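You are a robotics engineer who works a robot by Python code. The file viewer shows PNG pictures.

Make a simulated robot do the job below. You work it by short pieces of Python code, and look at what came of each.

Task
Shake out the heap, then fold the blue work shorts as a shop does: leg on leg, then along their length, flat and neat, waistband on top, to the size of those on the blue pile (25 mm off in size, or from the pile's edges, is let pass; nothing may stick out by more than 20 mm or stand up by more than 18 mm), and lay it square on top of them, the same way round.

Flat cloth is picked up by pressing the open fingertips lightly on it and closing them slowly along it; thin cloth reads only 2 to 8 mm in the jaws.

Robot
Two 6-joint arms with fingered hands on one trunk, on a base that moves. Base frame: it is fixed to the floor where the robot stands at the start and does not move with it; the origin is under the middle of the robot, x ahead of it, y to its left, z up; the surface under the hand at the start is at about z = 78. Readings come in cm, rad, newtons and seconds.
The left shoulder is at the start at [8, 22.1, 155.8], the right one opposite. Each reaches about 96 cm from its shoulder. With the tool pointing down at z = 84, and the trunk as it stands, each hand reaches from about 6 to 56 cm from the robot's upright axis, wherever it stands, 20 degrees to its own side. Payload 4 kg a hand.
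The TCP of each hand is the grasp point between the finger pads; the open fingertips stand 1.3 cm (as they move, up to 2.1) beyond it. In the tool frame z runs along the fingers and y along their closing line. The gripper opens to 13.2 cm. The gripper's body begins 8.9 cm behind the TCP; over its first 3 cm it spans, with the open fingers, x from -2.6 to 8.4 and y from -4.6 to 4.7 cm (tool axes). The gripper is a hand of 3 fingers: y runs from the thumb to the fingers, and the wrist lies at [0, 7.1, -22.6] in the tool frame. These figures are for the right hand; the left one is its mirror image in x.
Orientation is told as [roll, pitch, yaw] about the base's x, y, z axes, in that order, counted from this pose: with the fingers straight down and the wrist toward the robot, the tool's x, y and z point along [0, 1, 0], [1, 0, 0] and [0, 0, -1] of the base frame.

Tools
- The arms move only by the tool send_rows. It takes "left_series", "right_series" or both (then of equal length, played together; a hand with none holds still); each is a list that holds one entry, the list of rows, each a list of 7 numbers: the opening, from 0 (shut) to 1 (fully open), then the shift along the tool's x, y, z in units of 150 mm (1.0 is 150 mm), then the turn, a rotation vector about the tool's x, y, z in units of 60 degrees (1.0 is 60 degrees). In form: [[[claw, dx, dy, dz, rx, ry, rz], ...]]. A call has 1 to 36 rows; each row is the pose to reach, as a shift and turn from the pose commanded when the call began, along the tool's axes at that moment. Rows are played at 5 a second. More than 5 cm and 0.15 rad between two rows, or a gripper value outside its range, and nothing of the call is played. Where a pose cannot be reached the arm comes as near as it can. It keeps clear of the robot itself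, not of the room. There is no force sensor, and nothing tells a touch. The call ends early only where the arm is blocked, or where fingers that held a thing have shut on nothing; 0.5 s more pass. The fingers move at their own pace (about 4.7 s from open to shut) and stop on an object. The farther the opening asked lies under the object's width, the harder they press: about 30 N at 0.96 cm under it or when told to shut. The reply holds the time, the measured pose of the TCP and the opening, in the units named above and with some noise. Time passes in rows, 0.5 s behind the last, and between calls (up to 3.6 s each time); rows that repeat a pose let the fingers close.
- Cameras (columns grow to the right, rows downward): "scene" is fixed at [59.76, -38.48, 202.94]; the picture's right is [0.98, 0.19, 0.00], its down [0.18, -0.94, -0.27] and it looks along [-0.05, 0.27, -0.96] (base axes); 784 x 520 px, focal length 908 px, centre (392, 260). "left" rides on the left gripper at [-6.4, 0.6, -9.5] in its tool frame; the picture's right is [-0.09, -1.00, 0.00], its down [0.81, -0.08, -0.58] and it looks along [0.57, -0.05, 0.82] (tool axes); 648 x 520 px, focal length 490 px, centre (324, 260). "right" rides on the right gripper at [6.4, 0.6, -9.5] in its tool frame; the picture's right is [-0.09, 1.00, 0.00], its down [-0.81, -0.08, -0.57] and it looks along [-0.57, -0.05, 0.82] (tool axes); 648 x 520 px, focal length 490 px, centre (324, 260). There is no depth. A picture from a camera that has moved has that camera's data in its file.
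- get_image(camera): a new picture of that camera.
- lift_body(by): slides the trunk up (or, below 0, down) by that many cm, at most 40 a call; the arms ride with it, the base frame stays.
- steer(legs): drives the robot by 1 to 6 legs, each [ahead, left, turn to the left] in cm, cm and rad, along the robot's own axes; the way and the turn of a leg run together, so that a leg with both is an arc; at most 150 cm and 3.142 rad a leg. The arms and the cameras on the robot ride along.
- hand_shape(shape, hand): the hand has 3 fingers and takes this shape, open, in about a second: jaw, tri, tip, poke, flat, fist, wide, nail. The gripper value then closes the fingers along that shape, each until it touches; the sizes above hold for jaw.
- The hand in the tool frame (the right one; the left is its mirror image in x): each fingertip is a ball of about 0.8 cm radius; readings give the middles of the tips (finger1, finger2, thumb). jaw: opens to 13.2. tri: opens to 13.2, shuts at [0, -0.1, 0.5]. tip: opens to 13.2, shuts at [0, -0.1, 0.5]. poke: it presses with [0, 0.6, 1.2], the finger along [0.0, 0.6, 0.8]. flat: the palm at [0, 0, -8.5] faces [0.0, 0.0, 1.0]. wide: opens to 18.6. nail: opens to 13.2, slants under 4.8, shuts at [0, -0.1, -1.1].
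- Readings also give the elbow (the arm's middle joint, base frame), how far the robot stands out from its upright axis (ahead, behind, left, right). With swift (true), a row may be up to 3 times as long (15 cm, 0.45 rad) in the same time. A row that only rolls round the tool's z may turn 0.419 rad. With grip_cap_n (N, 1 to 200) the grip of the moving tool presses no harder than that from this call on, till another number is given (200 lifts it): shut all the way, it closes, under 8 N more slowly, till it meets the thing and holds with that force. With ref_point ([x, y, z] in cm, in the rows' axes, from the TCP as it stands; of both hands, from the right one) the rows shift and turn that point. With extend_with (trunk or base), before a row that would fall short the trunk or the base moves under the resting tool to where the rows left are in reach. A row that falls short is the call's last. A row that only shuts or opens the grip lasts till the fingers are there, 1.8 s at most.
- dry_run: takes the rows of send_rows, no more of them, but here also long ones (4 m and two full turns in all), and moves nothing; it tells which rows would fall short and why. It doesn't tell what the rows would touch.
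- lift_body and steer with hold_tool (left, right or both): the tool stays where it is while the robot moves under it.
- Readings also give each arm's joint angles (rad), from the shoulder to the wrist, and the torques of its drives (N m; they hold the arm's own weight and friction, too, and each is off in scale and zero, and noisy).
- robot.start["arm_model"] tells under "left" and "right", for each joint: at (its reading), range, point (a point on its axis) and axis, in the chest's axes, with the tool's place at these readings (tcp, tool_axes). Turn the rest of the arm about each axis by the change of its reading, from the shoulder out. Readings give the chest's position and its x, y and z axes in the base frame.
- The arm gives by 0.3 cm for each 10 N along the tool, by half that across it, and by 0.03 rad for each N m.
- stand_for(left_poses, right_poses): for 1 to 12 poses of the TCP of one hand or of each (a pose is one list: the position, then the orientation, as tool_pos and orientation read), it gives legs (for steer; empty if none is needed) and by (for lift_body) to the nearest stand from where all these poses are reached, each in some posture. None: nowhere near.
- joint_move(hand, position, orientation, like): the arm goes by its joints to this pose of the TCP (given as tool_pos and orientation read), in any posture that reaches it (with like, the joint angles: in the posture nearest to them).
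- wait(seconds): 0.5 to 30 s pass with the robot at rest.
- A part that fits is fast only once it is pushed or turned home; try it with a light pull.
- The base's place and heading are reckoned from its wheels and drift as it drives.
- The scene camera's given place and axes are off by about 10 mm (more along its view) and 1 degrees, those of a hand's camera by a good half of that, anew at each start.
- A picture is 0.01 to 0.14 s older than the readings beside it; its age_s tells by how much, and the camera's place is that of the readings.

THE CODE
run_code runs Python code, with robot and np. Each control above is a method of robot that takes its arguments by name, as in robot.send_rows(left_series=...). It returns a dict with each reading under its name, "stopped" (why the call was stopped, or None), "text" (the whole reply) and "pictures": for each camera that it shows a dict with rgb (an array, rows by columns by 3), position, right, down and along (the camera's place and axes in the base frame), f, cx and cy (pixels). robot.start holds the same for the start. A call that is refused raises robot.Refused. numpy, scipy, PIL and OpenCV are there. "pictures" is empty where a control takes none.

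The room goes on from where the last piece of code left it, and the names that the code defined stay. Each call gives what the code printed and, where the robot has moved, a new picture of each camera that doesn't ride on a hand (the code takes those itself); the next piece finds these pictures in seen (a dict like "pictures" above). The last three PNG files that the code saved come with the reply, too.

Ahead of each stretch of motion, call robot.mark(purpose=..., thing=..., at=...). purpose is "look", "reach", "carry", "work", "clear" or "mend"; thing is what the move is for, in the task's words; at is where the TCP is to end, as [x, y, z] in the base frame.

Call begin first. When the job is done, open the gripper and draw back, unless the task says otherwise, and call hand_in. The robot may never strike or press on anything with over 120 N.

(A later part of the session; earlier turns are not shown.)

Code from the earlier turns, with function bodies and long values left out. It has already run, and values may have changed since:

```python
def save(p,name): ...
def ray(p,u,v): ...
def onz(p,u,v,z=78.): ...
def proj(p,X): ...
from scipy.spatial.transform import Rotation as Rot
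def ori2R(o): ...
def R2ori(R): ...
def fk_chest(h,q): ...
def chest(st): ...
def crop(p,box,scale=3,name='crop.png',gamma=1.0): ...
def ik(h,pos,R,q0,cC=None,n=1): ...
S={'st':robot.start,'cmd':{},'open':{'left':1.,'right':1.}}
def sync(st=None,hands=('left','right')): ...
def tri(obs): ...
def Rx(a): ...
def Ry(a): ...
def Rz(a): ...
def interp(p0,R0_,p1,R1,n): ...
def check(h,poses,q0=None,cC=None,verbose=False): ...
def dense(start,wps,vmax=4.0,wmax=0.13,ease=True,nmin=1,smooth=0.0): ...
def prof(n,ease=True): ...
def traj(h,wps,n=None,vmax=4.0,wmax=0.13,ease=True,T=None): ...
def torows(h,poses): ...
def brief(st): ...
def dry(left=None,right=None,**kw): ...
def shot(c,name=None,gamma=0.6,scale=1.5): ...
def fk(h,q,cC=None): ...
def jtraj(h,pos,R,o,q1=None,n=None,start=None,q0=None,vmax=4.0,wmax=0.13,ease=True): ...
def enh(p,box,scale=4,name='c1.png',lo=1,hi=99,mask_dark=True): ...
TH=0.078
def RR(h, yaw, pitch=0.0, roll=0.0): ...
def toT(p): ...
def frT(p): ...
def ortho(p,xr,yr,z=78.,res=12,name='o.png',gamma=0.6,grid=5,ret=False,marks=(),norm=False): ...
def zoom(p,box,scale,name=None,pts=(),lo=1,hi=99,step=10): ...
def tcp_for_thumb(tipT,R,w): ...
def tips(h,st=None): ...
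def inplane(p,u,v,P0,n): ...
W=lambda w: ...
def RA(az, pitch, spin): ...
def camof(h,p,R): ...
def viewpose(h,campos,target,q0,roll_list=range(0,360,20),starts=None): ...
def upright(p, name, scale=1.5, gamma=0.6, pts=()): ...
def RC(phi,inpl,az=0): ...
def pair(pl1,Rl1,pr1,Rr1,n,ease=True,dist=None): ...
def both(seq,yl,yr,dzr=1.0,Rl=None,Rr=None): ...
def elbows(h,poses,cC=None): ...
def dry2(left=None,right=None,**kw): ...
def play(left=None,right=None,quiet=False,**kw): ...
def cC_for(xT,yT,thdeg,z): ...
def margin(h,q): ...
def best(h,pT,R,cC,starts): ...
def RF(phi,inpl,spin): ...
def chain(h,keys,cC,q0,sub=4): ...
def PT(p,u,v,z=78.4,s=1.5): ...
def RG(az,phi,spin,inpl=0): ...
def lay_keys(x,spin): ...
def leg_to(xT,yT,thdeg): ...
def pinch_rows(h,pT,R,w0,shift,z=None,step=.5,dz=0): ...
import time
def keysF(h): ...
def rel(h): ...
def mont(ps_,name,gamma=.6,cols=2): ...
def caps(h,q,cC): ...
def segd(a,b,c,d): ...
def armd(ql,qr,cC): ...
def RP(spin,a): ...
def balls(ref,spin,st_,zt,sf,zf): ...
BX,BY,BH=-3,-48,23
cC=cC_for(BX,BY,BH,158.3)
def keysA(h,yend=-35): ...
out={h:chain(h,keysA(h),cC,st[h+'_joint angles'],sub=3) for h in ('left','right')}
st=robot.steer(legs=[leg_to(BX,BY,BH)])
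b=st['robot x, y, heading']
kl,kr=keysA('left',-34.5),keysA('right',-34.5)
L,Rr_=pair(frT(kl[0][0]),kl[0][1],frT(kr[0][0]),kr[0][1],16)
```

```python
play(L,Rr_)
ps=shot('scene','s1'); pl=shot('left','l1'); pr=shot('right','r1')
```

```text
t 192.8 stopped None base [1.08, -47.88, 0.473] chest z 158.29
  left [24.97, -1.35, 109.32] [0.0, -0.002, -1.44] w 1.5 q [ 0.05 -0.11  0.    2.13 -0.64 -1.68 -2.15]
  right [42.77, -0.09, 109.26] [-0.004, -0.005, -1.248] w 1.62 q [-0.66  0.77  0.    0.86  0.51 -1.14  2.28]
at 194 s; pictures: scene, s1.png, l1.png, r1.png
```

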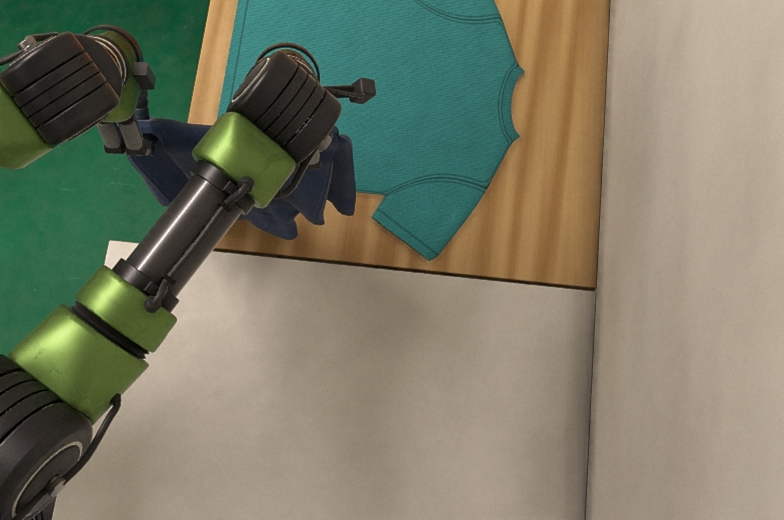

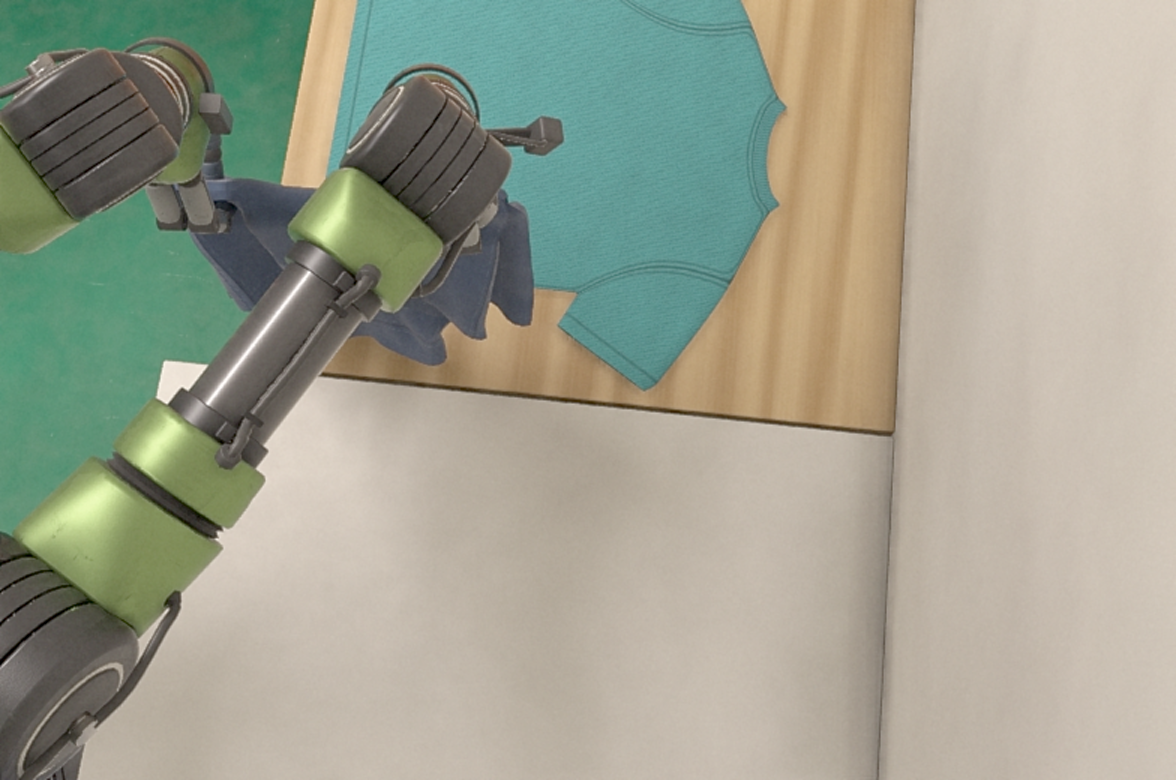

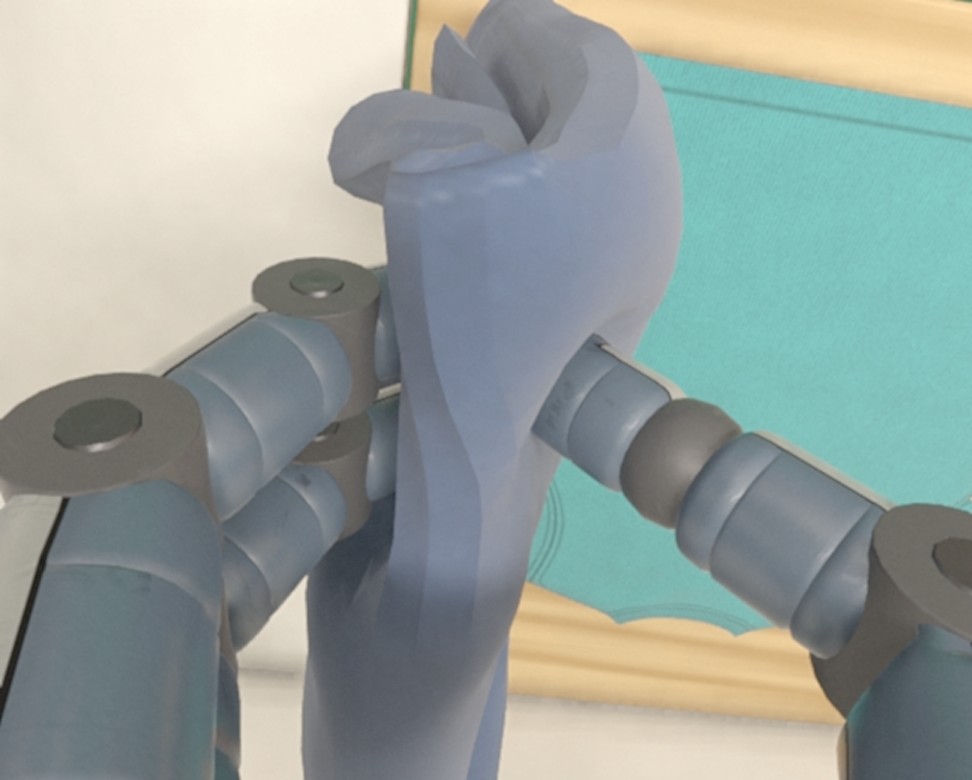

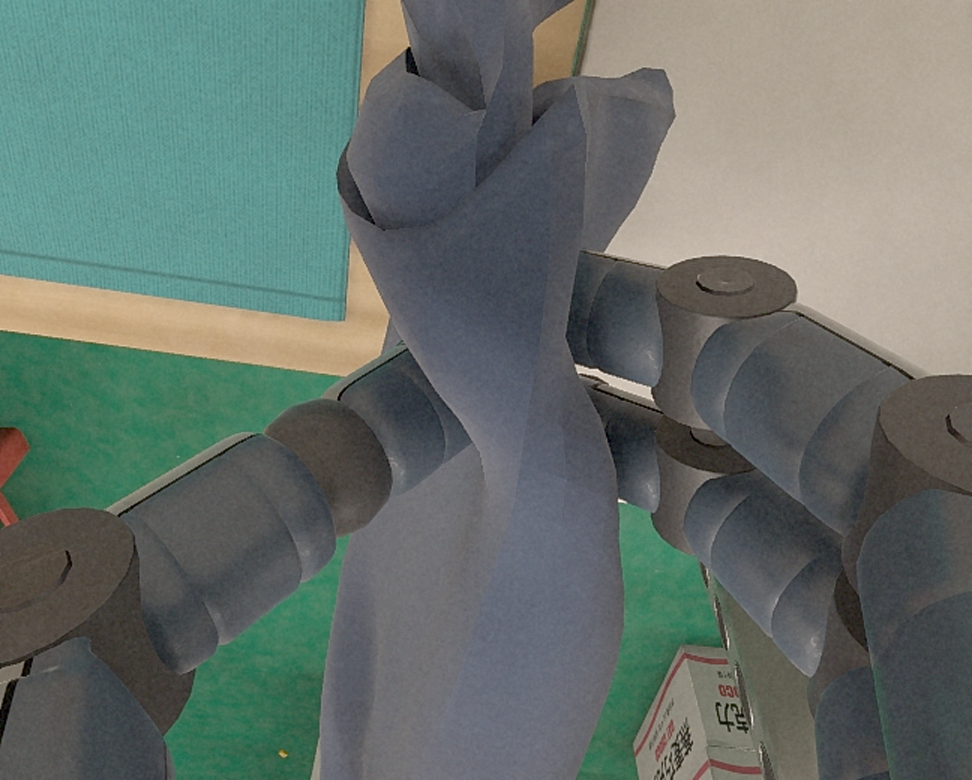

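```python
robot.mark(purpose='work',thing='blue work shorts (lay down with the waistband on top)',at=list(map(float,frT([33.8,-34.5,81.6]))))
def mid(h):
    x,sp=(24.8,-87) if h=='left' else (42.8,-76)
    return [(frT([x,-7,106]),RG(90,2,sp-90),0.),(frT([x,-19,95.5]),RG(90,8,sp-90),0.),(frT([x,-24,92]),RG(90,10,sp-90),0.)]
L=traj('left',mid('left'),n=13); Rr_=traj('right',mid('right'),n=13)
print(check('left',L),check('right',Rr_))
if dry2(L,Rr_):
    play(L,Rr_)
    ps=shot('scene','s1'); pl=shot('left','l1'); pr=shot('right','r1')
```

```text
(array([-0.74, -0.16,  0.  ,  1.62, -0.81, -1.79, -1.22]), np.float64(0.0), np.float64(0.08)) (array([-0.37,  0.19,  0.  ,  1.22,  0.85, -1.04,  1.77]), np.float64(0.0), np.float64(0.06))
t 197.4 stopped None base [1.08, -47.88, 0.473] chest z 158.3
  left [26.63, -21.9, 92.0] [0.014, 0.175, -1.438] w 1.5 q [-0.74 -0.17  0.    1.63 -0.82 -1.78 -1.21]
  right [44.42, -20.52, 91.98] [0.04, 0.166, -1.248] w 1.6 q [-0.38  0.18  0.    1.23  0.84 -1.04  1.79]
at 198 s; pictures: scene, s1.png, l1.png, r1.png
```

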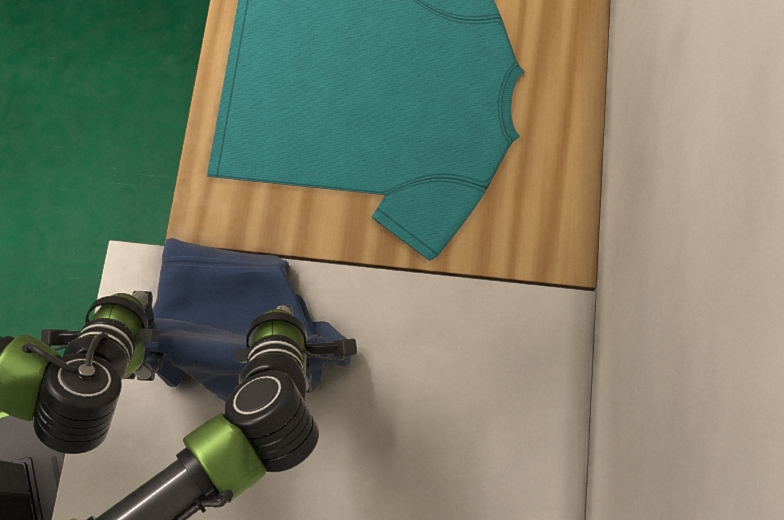

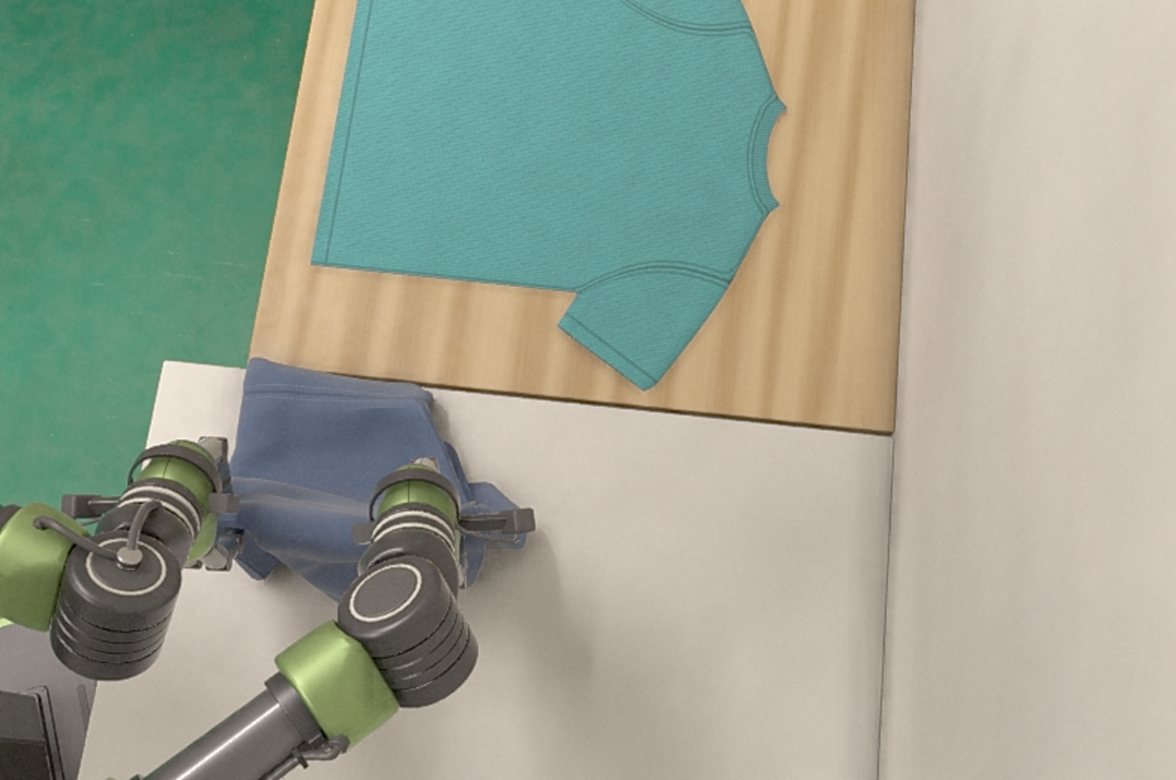

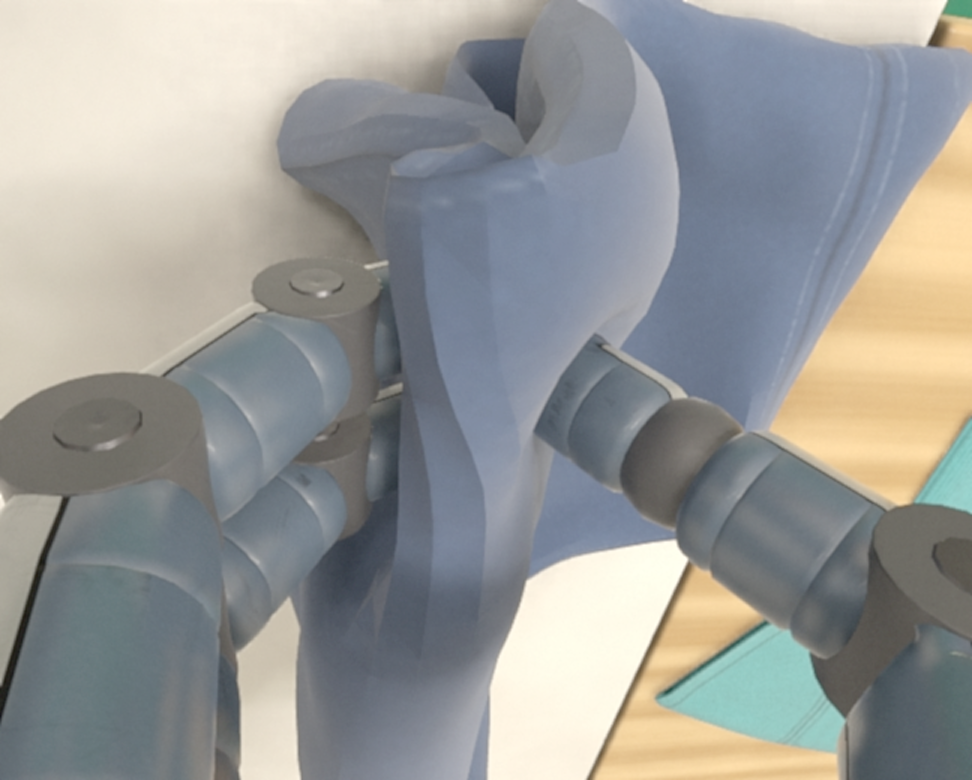

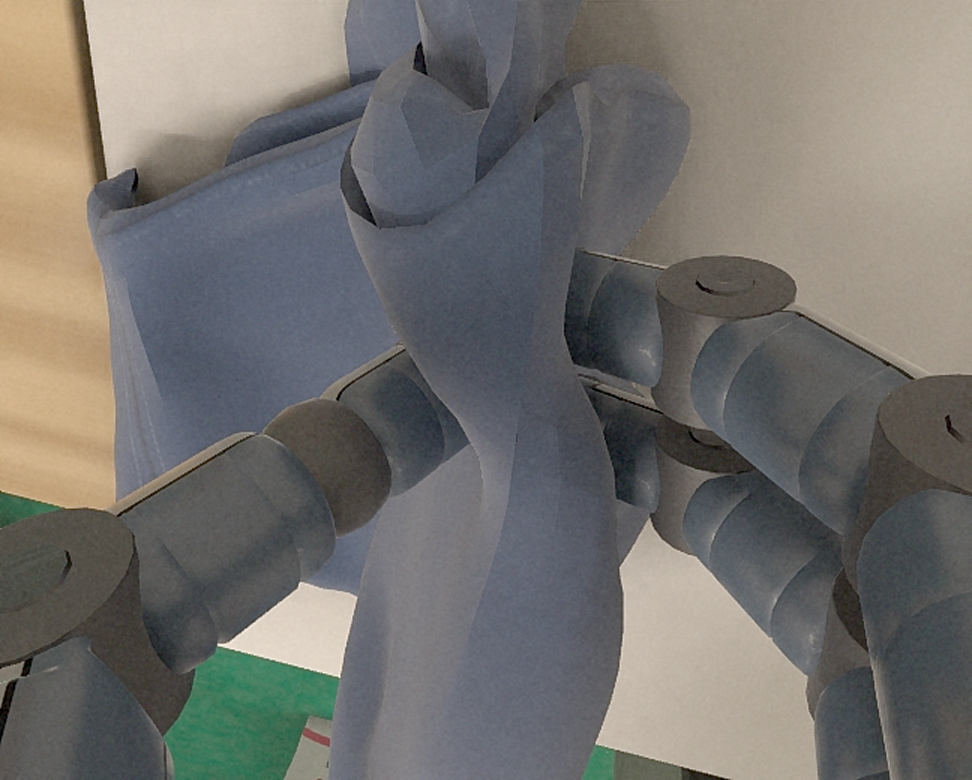

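```python
cC=chest(S['st']); st=S['st']
for yend,tilt,xo in ((-38,8,0),(-40,4,0),(-42,0,0),(-40,8,2),(-42,4,3)):
    out={}
    for h,x,sp in (('left',24.8,-87),('right',42.8,-76)):
        keys=[([x,-24,92],RG(90,10,sp-90)),([x+xo/2,yend+10,90],RG(90,tilt,sp-90)),([x+xo,yend,81.6],RG(90,tilt,sp-90))]
        out[h]=chain(h,keys,cC,st[h+'_joint angles'],sub=2)
    print(yend,tilt,xo,round(out['left'][0],2),round(out['right'][0],2),[round(armd(a,b,cC),1) for a,b in zip(out['left'][1],out['right'][1])],np.round(out['left'][1][-1],2),np.round(out['right'][1][-1],2))
```

```text
-38 8 0 0.21 0.68 [np.float64(3.7), np.float64(3.0), np.float64(2.0)] [-1.07  0.14  0.    0.97 -0.6  -1.71 -0.74] [-0.11  0.09  0.    1.03  0.95 -1.07  1.35]
-40 4 0 0.21 0.72 [np.float64(3.7), np.float64(2.8), np.float64(1.6)] [-1.08  0.13  0.    1.   -0.54 -1.68 -0.74] [-0.1   0.07  0.    1.07  0.86 -1.09  1.42]
-42 0 0 0.21 0.76 [np.float64(3.7), np.float64(2.7), np.float64(1.3)] [-1.09  0.13  0.    1.02 -0.49 -1.65 -0.74] [-0.08  0.06  0.    1.11  0.77 -1.12  1.47]
-40 8 2 0.18 0.64 [np.float64(3.7), np.float64(2.3), np.float64(1.3)] [-1.08  0.23  0.    0.84 -0.59 -1.68 -0.71] [-0.03  0.12  0.    0.99  0.94 -1.11  1.3 ]
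-42 4 3 0.19 0.65 [np.float64(3.7), np.float64(2.0), np.float64(0.9)] [-1.07  0.26  0.    0.82 -0.55 -1.64 -0.72] [-0.01  0.13  0.    1.    0.85 -1.14  1.35]
at 198 s; pictures: none, as the robot has not moved
```

```python
robot.mark(purpose='work',thing='blue work shorts (lay down with the waistband on top)',at=list(map(float,frT([33.8,-40,81.8]))))
def mid(h):
    x,sp=(24.8,-87) if h=='left' else (42.8,-76)
    return [(frT([x,-31,90.5]),RG(90,7,sp-90),0.),(frT([x,-37,85.5]),RG(90,6,sp-90),0.),(frT([x,-40,81.8]),RG(90,7,sp-90),0.)]
L=traj('left',mid('left'),n=11); Rr_=traj('right',mid('right'),n=11)
print(check('left',L),check('right',Rr_))
if dry2(L,Rr_):
    play(L,Rr_)
    ps=shot('scene','s1'); pl=shot('left','l1'); pr=shot('right','r1')
```

```text
(array([-1.1 ,  0.16,  0.  ,  0.95, -0.57, -1.72, -0.71]), np.float64(0.0), np.float64(0.12)) (array([-0.07,  0.06,  0.  ,  1.08,  0.91, -1.11,  1.36]), np.float64(0.0), np.float64(0.08))
t 200.3 stopped None base [1.08, -47.88, 0.473] chest z 158.3
  left [27.87, -37.9, 81.85] [0.01, 0.124, -1.442] w 1.5 q [-1.11  0.15  0.    0.97 -0.57 -1.72 -0.71]
  right [45.69, -36.59, 81.73] [0.03, 0.119, -1.251] w 1.6 q [-0.07  0.04  0.    1.1   0.91 -1.1   1.37]
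at 201 s; pictures: scene, s1.png, l1.png, r1.png
```

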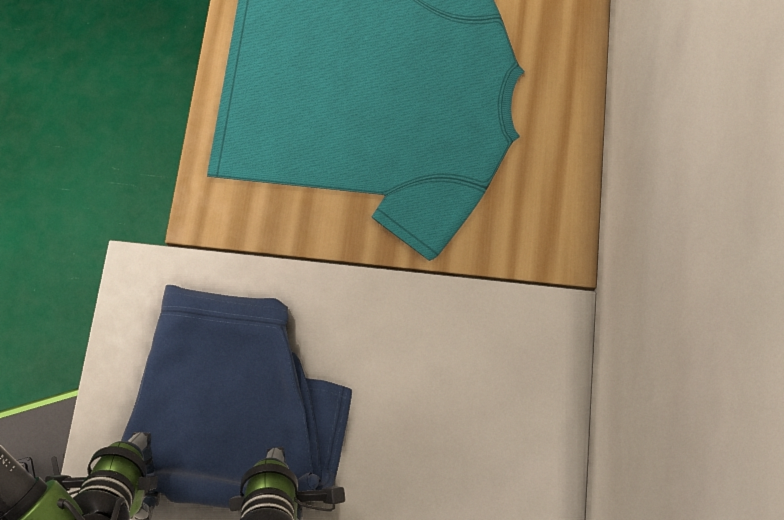

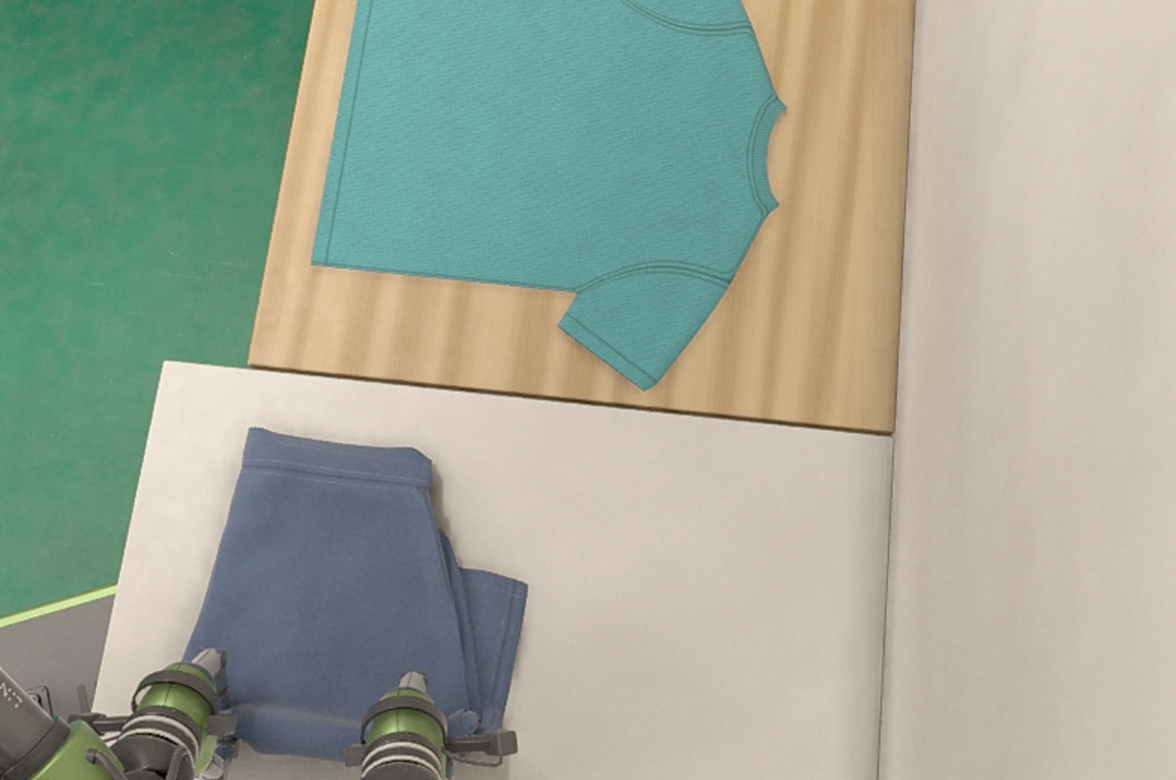

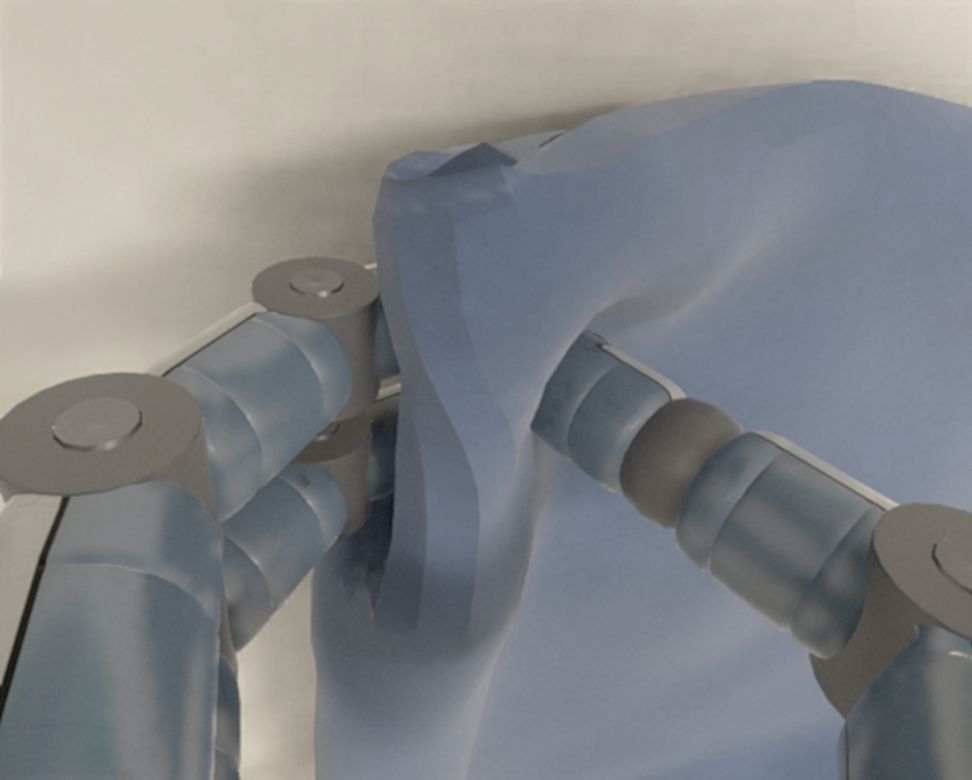

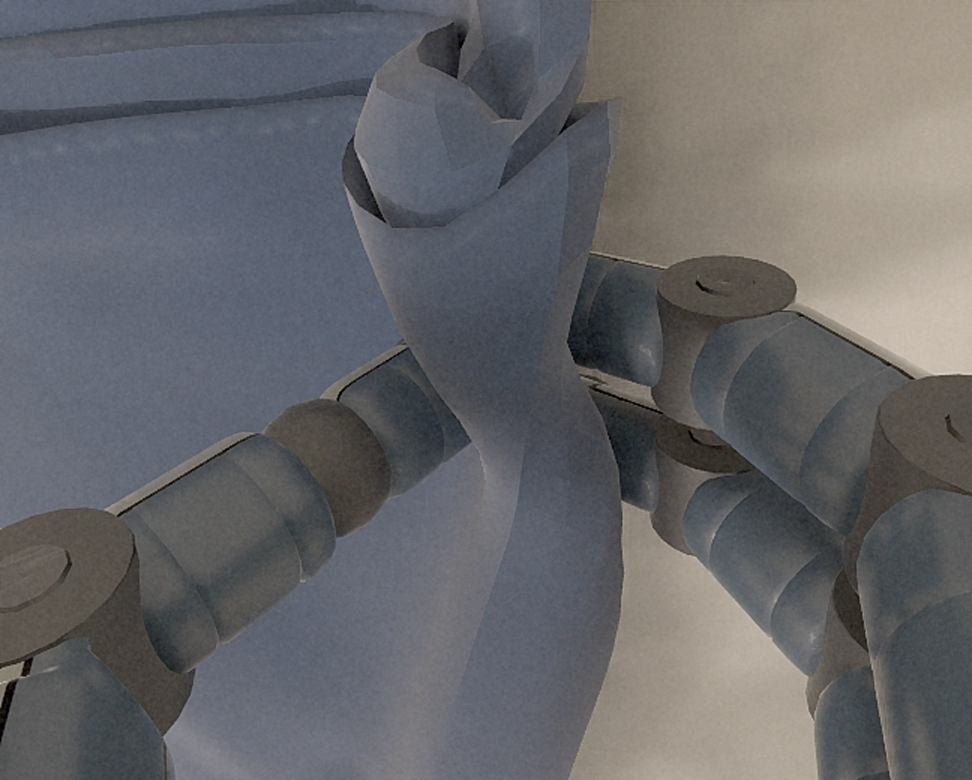

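```python
def keysB(h,dsp=0,tiltF=35,y0=-41.5):
    x=43 if h=='left' else 24.8; sp=90+dsp
    return [([x,y0,96],RP(sp,-5)),([x,y0,79.9],RP(sp,-10)),([x,y0+1.5,79.8],RP(sp,-25)),([x,-55,90],RP(sp,-25)),([x,-70,90],RP(sp,-30)),([x,-82.5,84],RP(sp,-tiltF)),([x,-88,85],RP(sp,-tiltF))]
def best_chain(h,keys,cC):
    bst=None
    for j7 in (-2.5,0,2.5):
        m,qs=chain(h,keys,cC,[-.3 if h=='left' else .3,.1,0,1.9,0,-1.5,j7],sub=1)
        if bst is None or m>bst[0]: bst=(m,qs)
    return bst
res=[]; t0=time.time()
for bx in (-3,-9):
 for by in (-42,-34):
  for hd in (-30,-45,-60):
   for cz in (136,144,152):
        cC=cC_for(bx,by,hd,cz); out={h:best_chain(h,keysB(h),cC) for h in ('left','right')}
        m=min(out['left'][0],out['right'][0])
        d=min(armd(a,b,cC) for a,b in zip(out['left'][1],out['right'][1]))
        res.append((round(float(out['left'][0]),2),round(float(out['right'][0]),2),round(float(d),1),bx,by,hd,cz,out))
res.sort(key=lambda r:-min(r[0]*15,r[1]*15,r[2]))
for r_ in res[:14]: print(r_[:7])
for h in ('left','right'): print(np.round(res[0][7][h][1],2))
print(time.time()-t0)
```

```text
(-1.12, -1.61, -9.0, -9, -42, -60, 144)
(-2.67, 0.02, -8.3, -3, -42, -60, 152)
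(0.03, -3.5, -8.8, -3, -42, -60, 144)
(-4.04, -2.17, -3.5, -3, -34, -60, 144)
(-4.05, -1.94, -7.8, -9, -42, -60, 152)
(-3.1, -4.15, -3.2, -9, -34, -60, 136)
(-4.66, -3.64, -6.1, -9, -42, -45, 144)
(-3.23, -5.19, -5.3, -3, -42, -45, 144)
(-3.26, -5.25, -7.1, -9, -42, -60, 136)
(-5.35, -1.78, -4.7, -9, -34, -60, 144)
(-1.76, -5.61, -2.4, -3, -34, -60, 136)
(-6.11, -1.43, -4.5, -3, -42, -45, 152)
(-6.82, -6.61, -2.8, -3, -42, -30, 144)
(-6.84, -6.03, -0.9, -9, -34, -45, 136)
[[ 1.1  -0.18  0.    2.24  0.68 -1.99  1.82]
 [ 1.03 -0.25  0.    1.83  0.52 -1.57  1.59]
 [ 0.87 -0.23  0.    1.81  0.25 -1.54  1.74]
 [ 0.44 -0.06  0.    1.95  0.21 -1.73  2.23]
 [ 0.14  0.25  0.    1.56  0.11 -1.67  2.5 ]
 [-0.01  0.68  0.    0.68  0.04 -1.29  2.62]
 [-0.06  0.95  0.    0.21  0.05 -1.04  2.65]]
[[-1.49  0.45  0.    1.42 -0.62 -2.01 -1.39]
 [-1.46  0.46  0.    0.96 -0.47 -1.64 -1.13]
 [-1.38  0.4   0.    1.05 -0.24 -1.54 -1.22]
 [-1.09  0.3   0.    1.5  -0.27 -1.8  -1.59]
 [-0.75  0.36  0.    1.4  -0.17 -1.71 -1.9 ]
 [-0.5   0.58  0.    0.85 -0.07 -1.39 -2.1 ]
 [-0.42  0.72  0.    0.64 -0.07 -1.31 -2.18]]
17.207534551620483
at 201 s; pictures: none, as the robot has not moved
```

```python
def keysFin(h,dsp=0,tiltF=40):
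    x=43 if h=='left' else 24.8; sp=90+dsp
    return [([x,-72,89],RP(sp,-25)),([x,-82.5,84],RP(sp,-tiltF)),([x,-87.5,84.5],RP(sp,-tiltF)),([x,-84,98],RP(sp,-15))]
def keysPin(h,dsp=0,y0=-41.5):
    x=43 if h=='left' else 24.8; sp=90+dsp
    return [([x,y0,94],RP(sp,-5)),([x,y0,79.9],RP(sp,-10)),([x,y0+1.5,79.8],RP(sp,-25)),([x,y0-2,89],RP(sp,-25))]
res=[]; t0=time.time()
for bx in (-3,-8):
  for hd in (-35,-50,-65,-80):
   for cz in (130,137,144):
        by=-43
        cC=cC_for(bx,by,hd,cz); out={h:best_chain(h,keysFin(h),cC) for h in ('left','right')}
        d=min(armd(a,b,cC) for a,b in zip(out['left'][1],out['right'][1]))
        res.append((round(float(out['left'][0]),2),round(float(out['right'][0]),2),round(float(d),1),bx,by,hd,cz,out))
res.sort(key=lambda r:-min(r[0]*15,r[1]*15,r[2]))
for r_ in res[:10]: print(r_[:7])
for h in ('left','right'): print(np.round(res[0][7][h][1],2))
res=[]
for by in (-20,-12,-4):
  for hd in (-35,-50,-65):
   for cz in (137,144):
        bx=-3
        cC=cC_for(bx,by,hd,cz); out={h:best_chain(h,keysPin(h),cC) for h in ('left','right')}
        d=min(armd(a,b,cC) for a,b in zip(out['left'][1],out['right'][1]))
        res.append((round(float(out['left'][0]),2),round(float(out['right'][0]),2),round(float(d),1),bx,by,hd,cz,out))
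res.sort(key=lambda r:-min(r[0]*15,r[1]*15,r[2]))
for r_ in res[:14]: print(r_[:7])
for h in ('left','right'): print(np.round(res[0][7][h][1],2))
print(time.time()-t0)
```

```text
(0.22, 0.23, 5.6, -3, -43, -65, 144)
(0.2, 0.12, 5.0, -8, -43, -65, 137)
(0.11, 0.17, 5.0, -3, -43, -80, 137)
(0.18, 0.07, 5.9, -3, -43, -65, 137)
(-0.39, -0.16, 4.6, -8, -43, -65, 144)
(0.01, -0.47, 5.4, -8, -43, -65, 130)
(-0.54, -0.3, 6.2, -3, -43, -50, 137)
(-1.12, 0.07, 4.4, -8, -43, -80, 130)
(0.29, -1.34, 4.6, -3, -43, -80, 144)
(0.12, -1.44, 4.0, -8, -43, -80, 137)
[[ 0.15  0.08  0.    1.75  0.14 -1.62  2.58]
 [-0.02  0.52  0.    0.94 -0.   -1.46  2.72]
 [-0.05  0.73  0.    0.57  0.   -1.31  2.76]
 [ 0.06  0.32  0.    1.71  0.2  -1.64  2.7 ]]
[[-0.8   0.25  0.    1.54 -0.25 -1.7  -1.95]
 [-0.51  0.49  0.    0.99  0.   -1.48 -2.19]
 [-0.44  0.61  0.    0.8   0.   -1.41 -2.26]
 [-0.65  0.38  0.    1.62 -0.39 -1.77 -2.18]]
(0.32, 0.34, 5.7, -3, -4, -65, 144)
(0.3, 0.27, 6.1, -3, -4, -50, 144)
(0.39, 0.23, 4.5, -3, -12, -65, 144)
(0.29, 0.18, 5.8, -3, -4, -65, 137)
(0.36, 0.16, 5.2, -3, -12, -50, 144)
(0.36, 0.13, 2.5, -3, -20, -65, 144)
(0.37, 0.12, 5.4, -3, -12, -35, 144)
(0.28, 0.11, 6.1, -3, -4, -50, 137)
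(0.21, 0.08, 4.7, -3, -12, -65, 137)
(0.3, 0.07, 6.1, -3, -4, -35, 137)
(0.39, 0.05, 3.7, -3, -20, -50, 144)
(0.05, 0.24, 6.1, -3, -4, -35, 144)
(0.28, 0.0, 5.4, -3, -12, -50, 137)
(0.43, -0.26, 4.2, -3, -20, -35, 144)
[[ 0.14  0.12  0.    1.85  0.32 -1.45  2.61]
 [ 0.12  0.13  0.    1.43  0.3  -1.12  2.52]
 [ 0.07  0.25  0.    1.27  0.13 -1.29  2.62]
 [ 0.03  0.33  0.    1.43  0.12 -1.52  2.68]]
[[-0.79  0.27  0.    1.65 -0.57 -1.67 -2.04]
 [-0.75  0.28  0.    1.24 -0.5  -1.34 -1.88]
 [-0.67  0.34  0.    1.15 -0.24 -1.37 -2.  ]
 [-0.61  0.37  0.    1.37 -0.22 -1.6  -2.12]]
11.600538730621338
at 201 s; pictures: none, as the robot has not moved
```

```python
PB=(-3,-10,-63,142.)
cB=cC_for(*PB); cN=chest(S['st'])
def xfer(p,R,c0,c1): # same pose relative to the chest
    M=c1[1]@c0[1].T; return c1[0]+M@(p-c0[0]), M@R
rows={}; qB={}
for h,x,sp,qg in (('left',24.8,-87,[.14,.12,0,1.85,.3,-1.45,2.6]),('right',42.8,-76,[-.8,.27,0,1.65,-.57,-1.67,-2.04])):
    R=RG(90,7,sp-90)
    rr=[(frT([x,-40-dy,81.8+dz]),R,W(w)) for dy,dz,w in ((.2,0,2.2),(.6,.1,2.8),(1.1,.4,3.4),(1.7,1.2,3.9),(2.2,2.8,4.4),(2.2,5.5,4.9),(1.2,9,5.4))]
    xB=44 if h=='left' else 24
    pB,RB=frT([xB,-41,96]),RP(90,-3)
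    qB[h],e=ik(h,pB,RB,qg,cB); p1,R1=xfer(pB,RB,cB,cN); print(h,np.round(qB[h],2),e,toT(p1))
    q,_,_=check(h,rr)
    rows[h]=(rr,q,p1,R1)
n=26
full={h:rows[h][0]+jtraj(h,rows[h][2],rows[h][3],W(9.),q1=qB[h],n=n,start=rows[h][0][-1],q0=rows[h][1]) for h in rows}
def scan(full,cC=None):
    cC=cC or chest(S['st']); q={h:np.array(S['st'][h+'_joint angles']) for h in full}; out=[]
    for i in range(len(full['left'])):
        es=[]
        for h in full:
            q[h],e=ik(h,full[h][i][0],full[h][i][1],q[h],cC); es.append(e)
        rot=[Rot.from_matrix(full[h][i][1]@(full[h][i-1][1] if i else S['cmd'][h][1]).T).magnitude() for h in full]
        out.append([armd(q['left'],q['right'],cC),max(es),max(rot),min(full[h][i][0][2] for h in full)])
    return np.array(out),q
o_,q_=scan(full); print(np.round(o_.T,2)); print(q_)
```

```text
left [ 0.23  0.04  0.    2.06  0.4  -1.58  2.55] 1.2896916464268958e-08 [ 31.25  -3.73 112.24]
right [-0.92  0.21  0.    1.84 -0.66 -1.85 -2.01] 4.021660959871682e-09 [ 29.72 -23.67 112.25]
[[  1.34   1.18   0.91   0.41  -0.34  -1.17  -1.49  -1.52  -1.54  -1.49  -1.4   -1.28  -1.16  -1.08  -1.91  -2.52  -2.93  -3.42  -5.56  -4.41  -2.28  -1.64
   -0.88  -0.02   0.9    1.87   2.88   3.91   4.97   6.     6.42   6.7    6.83]
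 [  0.     0.     0.     0.     0.     0.     0.     0.     0.     0.     0.     0.     0.     0.     0.     0.     0.     0.     0.     0.     0.     0.
    0.     0.     0.     0.     0.     0.     0.     0.     0.     0.     0.  ]
 [  0.     0.     0.     0.     0.     0.     0.     0.08   0.16   0.19   0.19   0.19   0.19   0.19   0.19   0.19   0.19   0.19   0.19   0.19   0.19   0.19
    0.19   0.19   0.19   0.19   0.19   0.19   0.19   0.19   0.19   0.16   0.08]
 [ 81.8   81.9   82.2   83.    84.6   87.3   90.8   90.95  91.36  92.03  92.87  93.84  94.92  96.07  97.26  98.45  99.6  100.7  101.74 102.7  103.59 104.38
  105.06 105.67 106.23 106.77 107.32 107.94 108.66 109.54 110.62 111.66 112.24]]
{'left': array([ 0.23,  0.04,  0.  ,  2.06,  0.4 , -1.58,  2.55]), 'right': array([-0.92,  0.21,  0.  ,  1.84, -0.66, -1.85, -2.01])}
at 201 s; pictures: none, as the robot has not moved
```

```python
brief(S['st'])
def jpath(h,q0,q1,start,end,o1,n,sarm,swr):
    """joint path with own timing for the arm joints (sarm) and the wrist roll (swr)"""
    a=fk(h,q0); b=fk(h,q1); d0=start[0]-a[0]; d1=end[0]-b[0]
    r0=Rot.from_matrix(start[1]@a[1].T).as_rotvec(); r1=Rot.from_matrix(end[1]@b[1].T).as_rotvec(); out=[]
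    for t in prof(n,True):
        t=min(t,1); s_=np.full(7,sarm(t)); s_[6]=swr(t)
        p,R,_=fk(h,q0+(q1-q0)*s_)
        out.append((p+d0*(1-t)+d1*t,Rot.from_rotvec(r0*(1-t)+r1*t).as_matrix()@R,start[2]+(o1-start[2])*t))
    return out
relr={}
for h,x,sp in (('left',24.8,-87),('right',42.8,-76)):
    if h=='left': seq=((0,.2,0,2.2,6),(0,.6,.1,2.8,4),(0,1.1,.4,3.4,1),(0,1.6,1.2,3.9,-2),(0,1.9,2.8,4.4,-5),(0,1.5,5.5,4.9,-7),(0,-.5,8.5,5.4,-8))
    else: seq=((0,.2,0,2.2,7),(0,.6,.1,2.8,7),(0,1.1,.4,3.4,7),(0,1.7,1.2,3.9,7),(0,2.2,2.8,4.4,7),(.4,2.6,5.5,4.9,7),(1,3,8.5,5.4,7))
    rr=[(frT([x+dx,-40-dy,81.8+dz]),RG(90,tl,sp-90),W(w)) for dx,dy,dz,w,tl in seq]
    relr[h]=(rr,check(h,rr)[0])
sm=lambda t:t*t*(3-2*t)
for nm,sl_,sr_ in (('a',lambda t:1-(1-t)**2,lambda t:t),('b',lambda t:1-(1-t)**2,lambda t:t**1.6),('c',lambda t:1-(1-t)**1.6,lambda t:t**1.4)):
    full={h:relr[h][0]+jpath(h,relr[h][1],qB[h],relr[h][0][-1],rows[h][2:4],W(9.),36,(sl_ if h=='left' else sr_),lambda t:t) for h in relr}
    o_,q_=scan(full); print(nm,np.round(o_[:,0],1),o_[:,1].max().round(2),o_[:,2].max().round(3),max(np.linalg.norm(full[h][i+1][0]-full[h][i][0]) for h in full for i in range(42)))
    globals()['full_'+nm]=full
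```

```text
t 200.3 stopped None base [1.08, -47.88, 0.473] chest z 158.3
  left [27.87, -37.9, 81.85] [0.01, 0.124, -1.442] w 1.5 q [-1.11  0.15  0.    0.97 -0.57 -1.72 -0.71]
  right [45.69, -36.59, 81.73] [0.03, 0.119, -1.251] w 1.6 q [-0.07  0.04  0.    1.1   0.91 -1.1   1.37]
a [ 1.5  1.6  1.9  2.3  2.8  3.8  6.2  6.4  6.9  7.   6.5  5.3  4.2  3.7  3.8  3.   2.4  1.9  0.7  1.1  2.9  5.2  7.3  8.7 10.1 10.8 10.9 10.9 10.9 10.9 10.7
 10.6 10.4 10.2 10.   9.8  9.6  9.4  8.8  8.1  7.5  7.   6.8] 0.0 0.178 3.6055512754639913
b [ 1.5  1.6  1.9  2.3  2.8  3.8  6.2  6.6  7.5  8.   7.3  6.2  5.6  5.8  6.4  6.6  6.5  5.6  4.9  5.3  6.5  8.3 10.4 12.4 13.5 14.7 15.9 16.7 16.7 16.3 15.8
 15.1 14.4 13.7 12.9 12.1 11.3 10.6 10.   9.1  8.   7.2  6.8] 0.0 0.178 3.6055512754639913
c [ 1.5  1.6  1.9  2.3  2.8  3.8  6.2  6.5  7.1  7.8  7.6  6.7  5.7  5.1  5.   5.3  4.7  4.2  2.5  1.1  1.2  2.7  4.9  7.4  8.7 10.1 11.5 11.9 11.8 11.7 11.5
 11.3 11.  10.7 10.4 10.1  9.8  9.5  9.2  8.5  7.7  7.1  6.8] 0.0 0.163 3.6055512754639913
at 201 s; pictures: none, as the robot has not moved
```

```python
robot.mark(purpose='clear',thing='blue work shorts',at=list(map(float,frT([34.3,-41.7,90.3]))))
L,Rr_=relr['left'][0],relr['right'][0]
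if dry2(L,Rr_):
    play(L,Rr_)
    ps=shot('scene','s1'); pl=shot('left','l1'); pr=shot('right','r1')
```

```text
t 203.5 stopped None base [1.08, -47.88, 0.473] chest z 158.29
  left [27.79, -37.38, 90.28] [-0.011, -0.141, -1.443] w 5.38 q [-0.97 -0.08  0.    1.55 -0.45 -1.81 -0.99]
  right [47.01, -39.47, 90.25] [0.03, 0.117, -1.25] w 5.39 q [ 0.02 -0.06  0.    1.48  0.83 -1.35  1.53]
at 204 s; pictures: scene, s1.png, l1.png, r1.png
```

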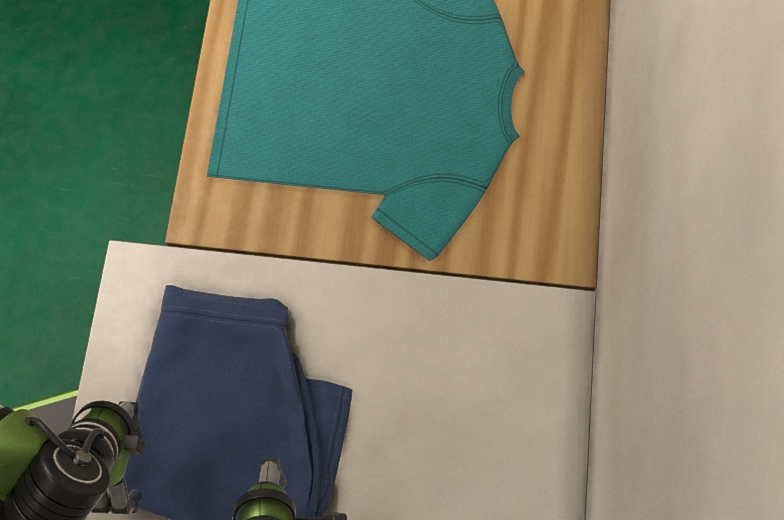

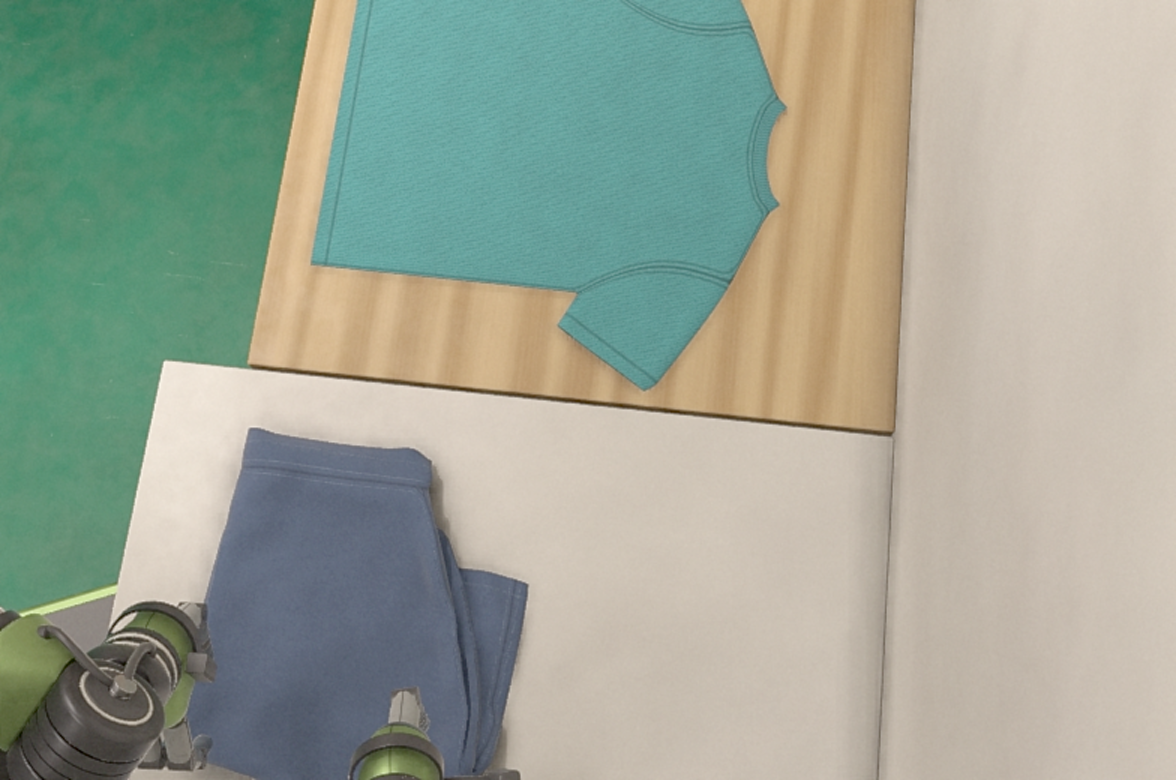

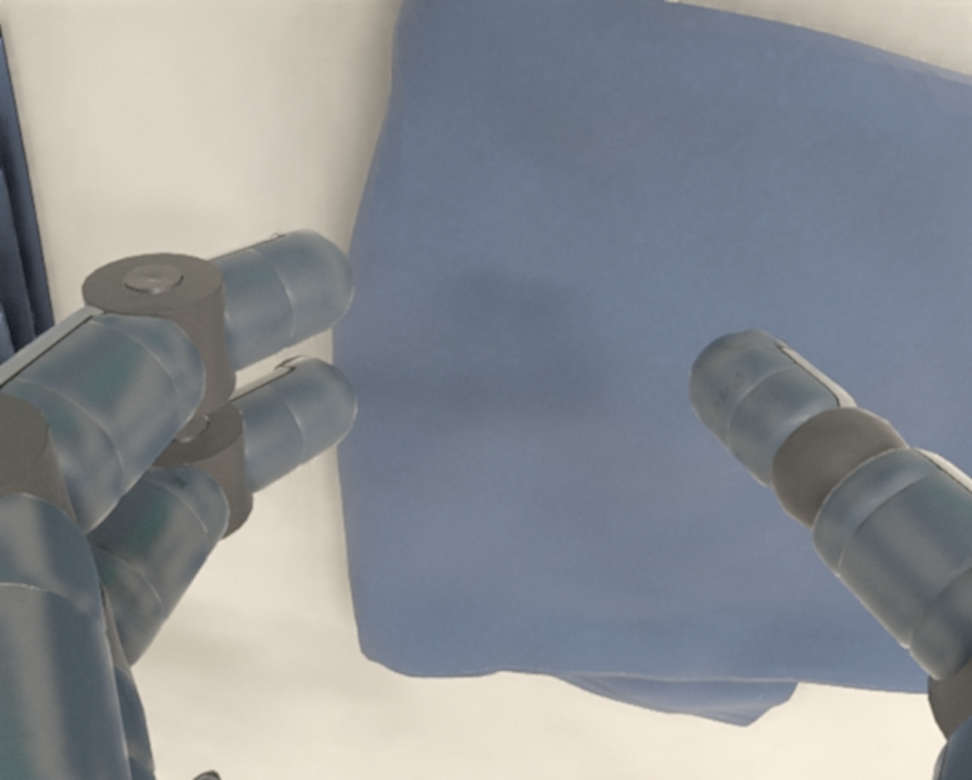

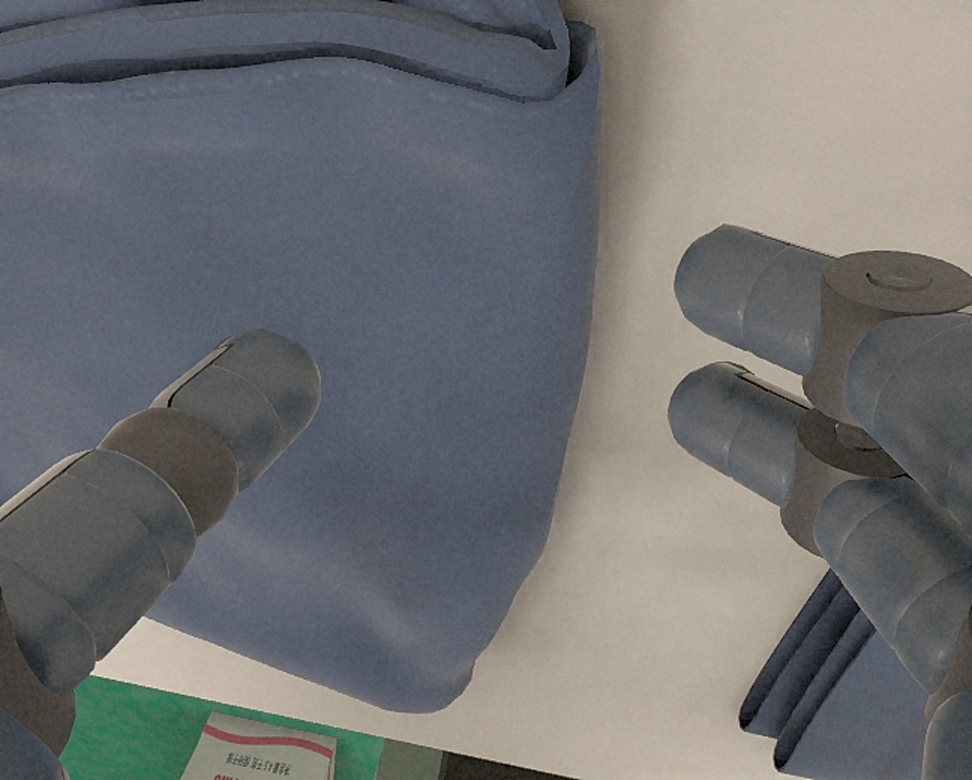

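```python
robot.mark(purpose='reach',thing='blue work shorts (folded edge, to carry them onto the pile)',at=list(map(float,frT([34,-41,96]))))
st=S['st']
full={h:jpath(h,np.array(st[h+'_joint angles']),qB[h],(S['cmd'][h][0],S['cmd'][h][1],S['open'][h]),rows[h][2:4],W(9.),28,((lambda t:1-(1-t)**2) if h=='left' else (lambda t:t**1.6)),lambda t:t) for h in ('left','right')}
o_,q_=scan(full); print(np.round(o_[:,0],1),o_[:,1].max().round(2),o_[:,2].max().round(3),o_[:,3].min())
if o_[:,0].min()>3 and dry2(full['left'],full['right'],swift=True):
    play(full['left'],full['right'],swift=True)
    ps=shot('scene','s1'); pl=shot('left','l1'); pr=shot('right','r1')
```

```text
[ 6.7  7.9  7.8  6.1  5.5  6.   6.5  6.5  5.   5.   6.6  9.1 12.  13.6 15.1 16.7 16.8 16.3 15.5 14.6 13.6 12.6 11.6 10.7  9.8  8.4  7.3  6.8] 0.0 0.23 90.33698564217443
left hand would fall short: row 17, 18, 19, 20, 21, 22, 23, 24, 25, 26, 27, 28 (row 17: joint 5 at its end (1 is at the shoulder); short by 1.6 cm and 5.079 rad; another posture of the arm reaches the last pose; with extend_with the robot looks for a place from which the rows are in reach)
right hand would fall short: row 19, 20, 21, 22, 23, 24, 25, 26, 27, 28 (row 19: joint 6 at its end (1 is at the shoulder); short by 0.8 cm and 2.304 rad; another posture of the arm reaches the last pose; with extend_with the robot looks for a place from which the rows are in reach)
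left fingertips at the last pose, as now bent (base frame): [[27.9, 0.0, 111.9], [27.9, -2.4, 111.9], [35.0, -1.2, 111.6]]
right fingertips at the last pose, as now bent (base frame): [[27.9, -22.5, 111.9], [27.9, -20.1, 111.9], [35.0, -21.2, 111.6]]
at 204 s; pictures: scene
```

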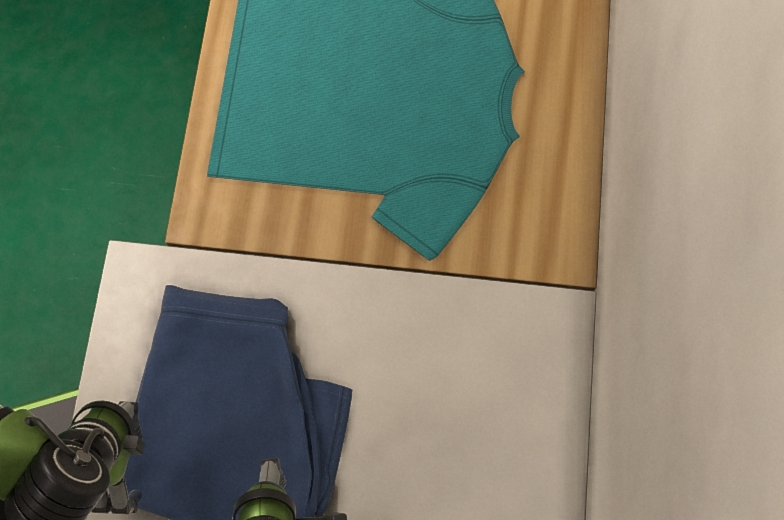

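```python
ok=True
for a,b in ((0,14),(14,28)):
    L,Rr_=full['left'][a:b],full['right'][a:b]
    if ok and dry2(L,Rr_,swift=True): play(L,Rr_,swift=True)
    else: ok=False
ps=shot('scene','s1'); pl=shot('left','l1'); pr=shot('right','r1')
```

```text
t 206.9 stopped None base [1.08, -47.88, 0.473] chest z 158.29
  left [43.35, -2.97, 110.35] [-0.473, -0.74, 1.459] w 7.1 q [-0.07  0.    0.    1.95  0.18 -1.64  0.78]
  right [48.2, -22.72, 100.51] [0.455, -0.839, 0.682] w 7.14 q [-0.29  0.02  0.    1.61  0.34 -1.52 -0.24]
t 211.0 stopped None base [1.08, -47.88, 0.473] chest z 158.3
  left [31.39, -1.21, 112.23] [0.0, -0.052, 3.14] w 8.9 q [ 0.23  0.03  0.    2.08  0.4  -1.59  2.55]
  right [31.39, -21.26, 112.19] [0.002, -0.054, -3.14] w 8.86 q [-0.93  0.21  0.    1.86 -0.67 -1.86 -2.01]
at 211 s; pictures: scene, s1.png, l1.png, r1.png
```

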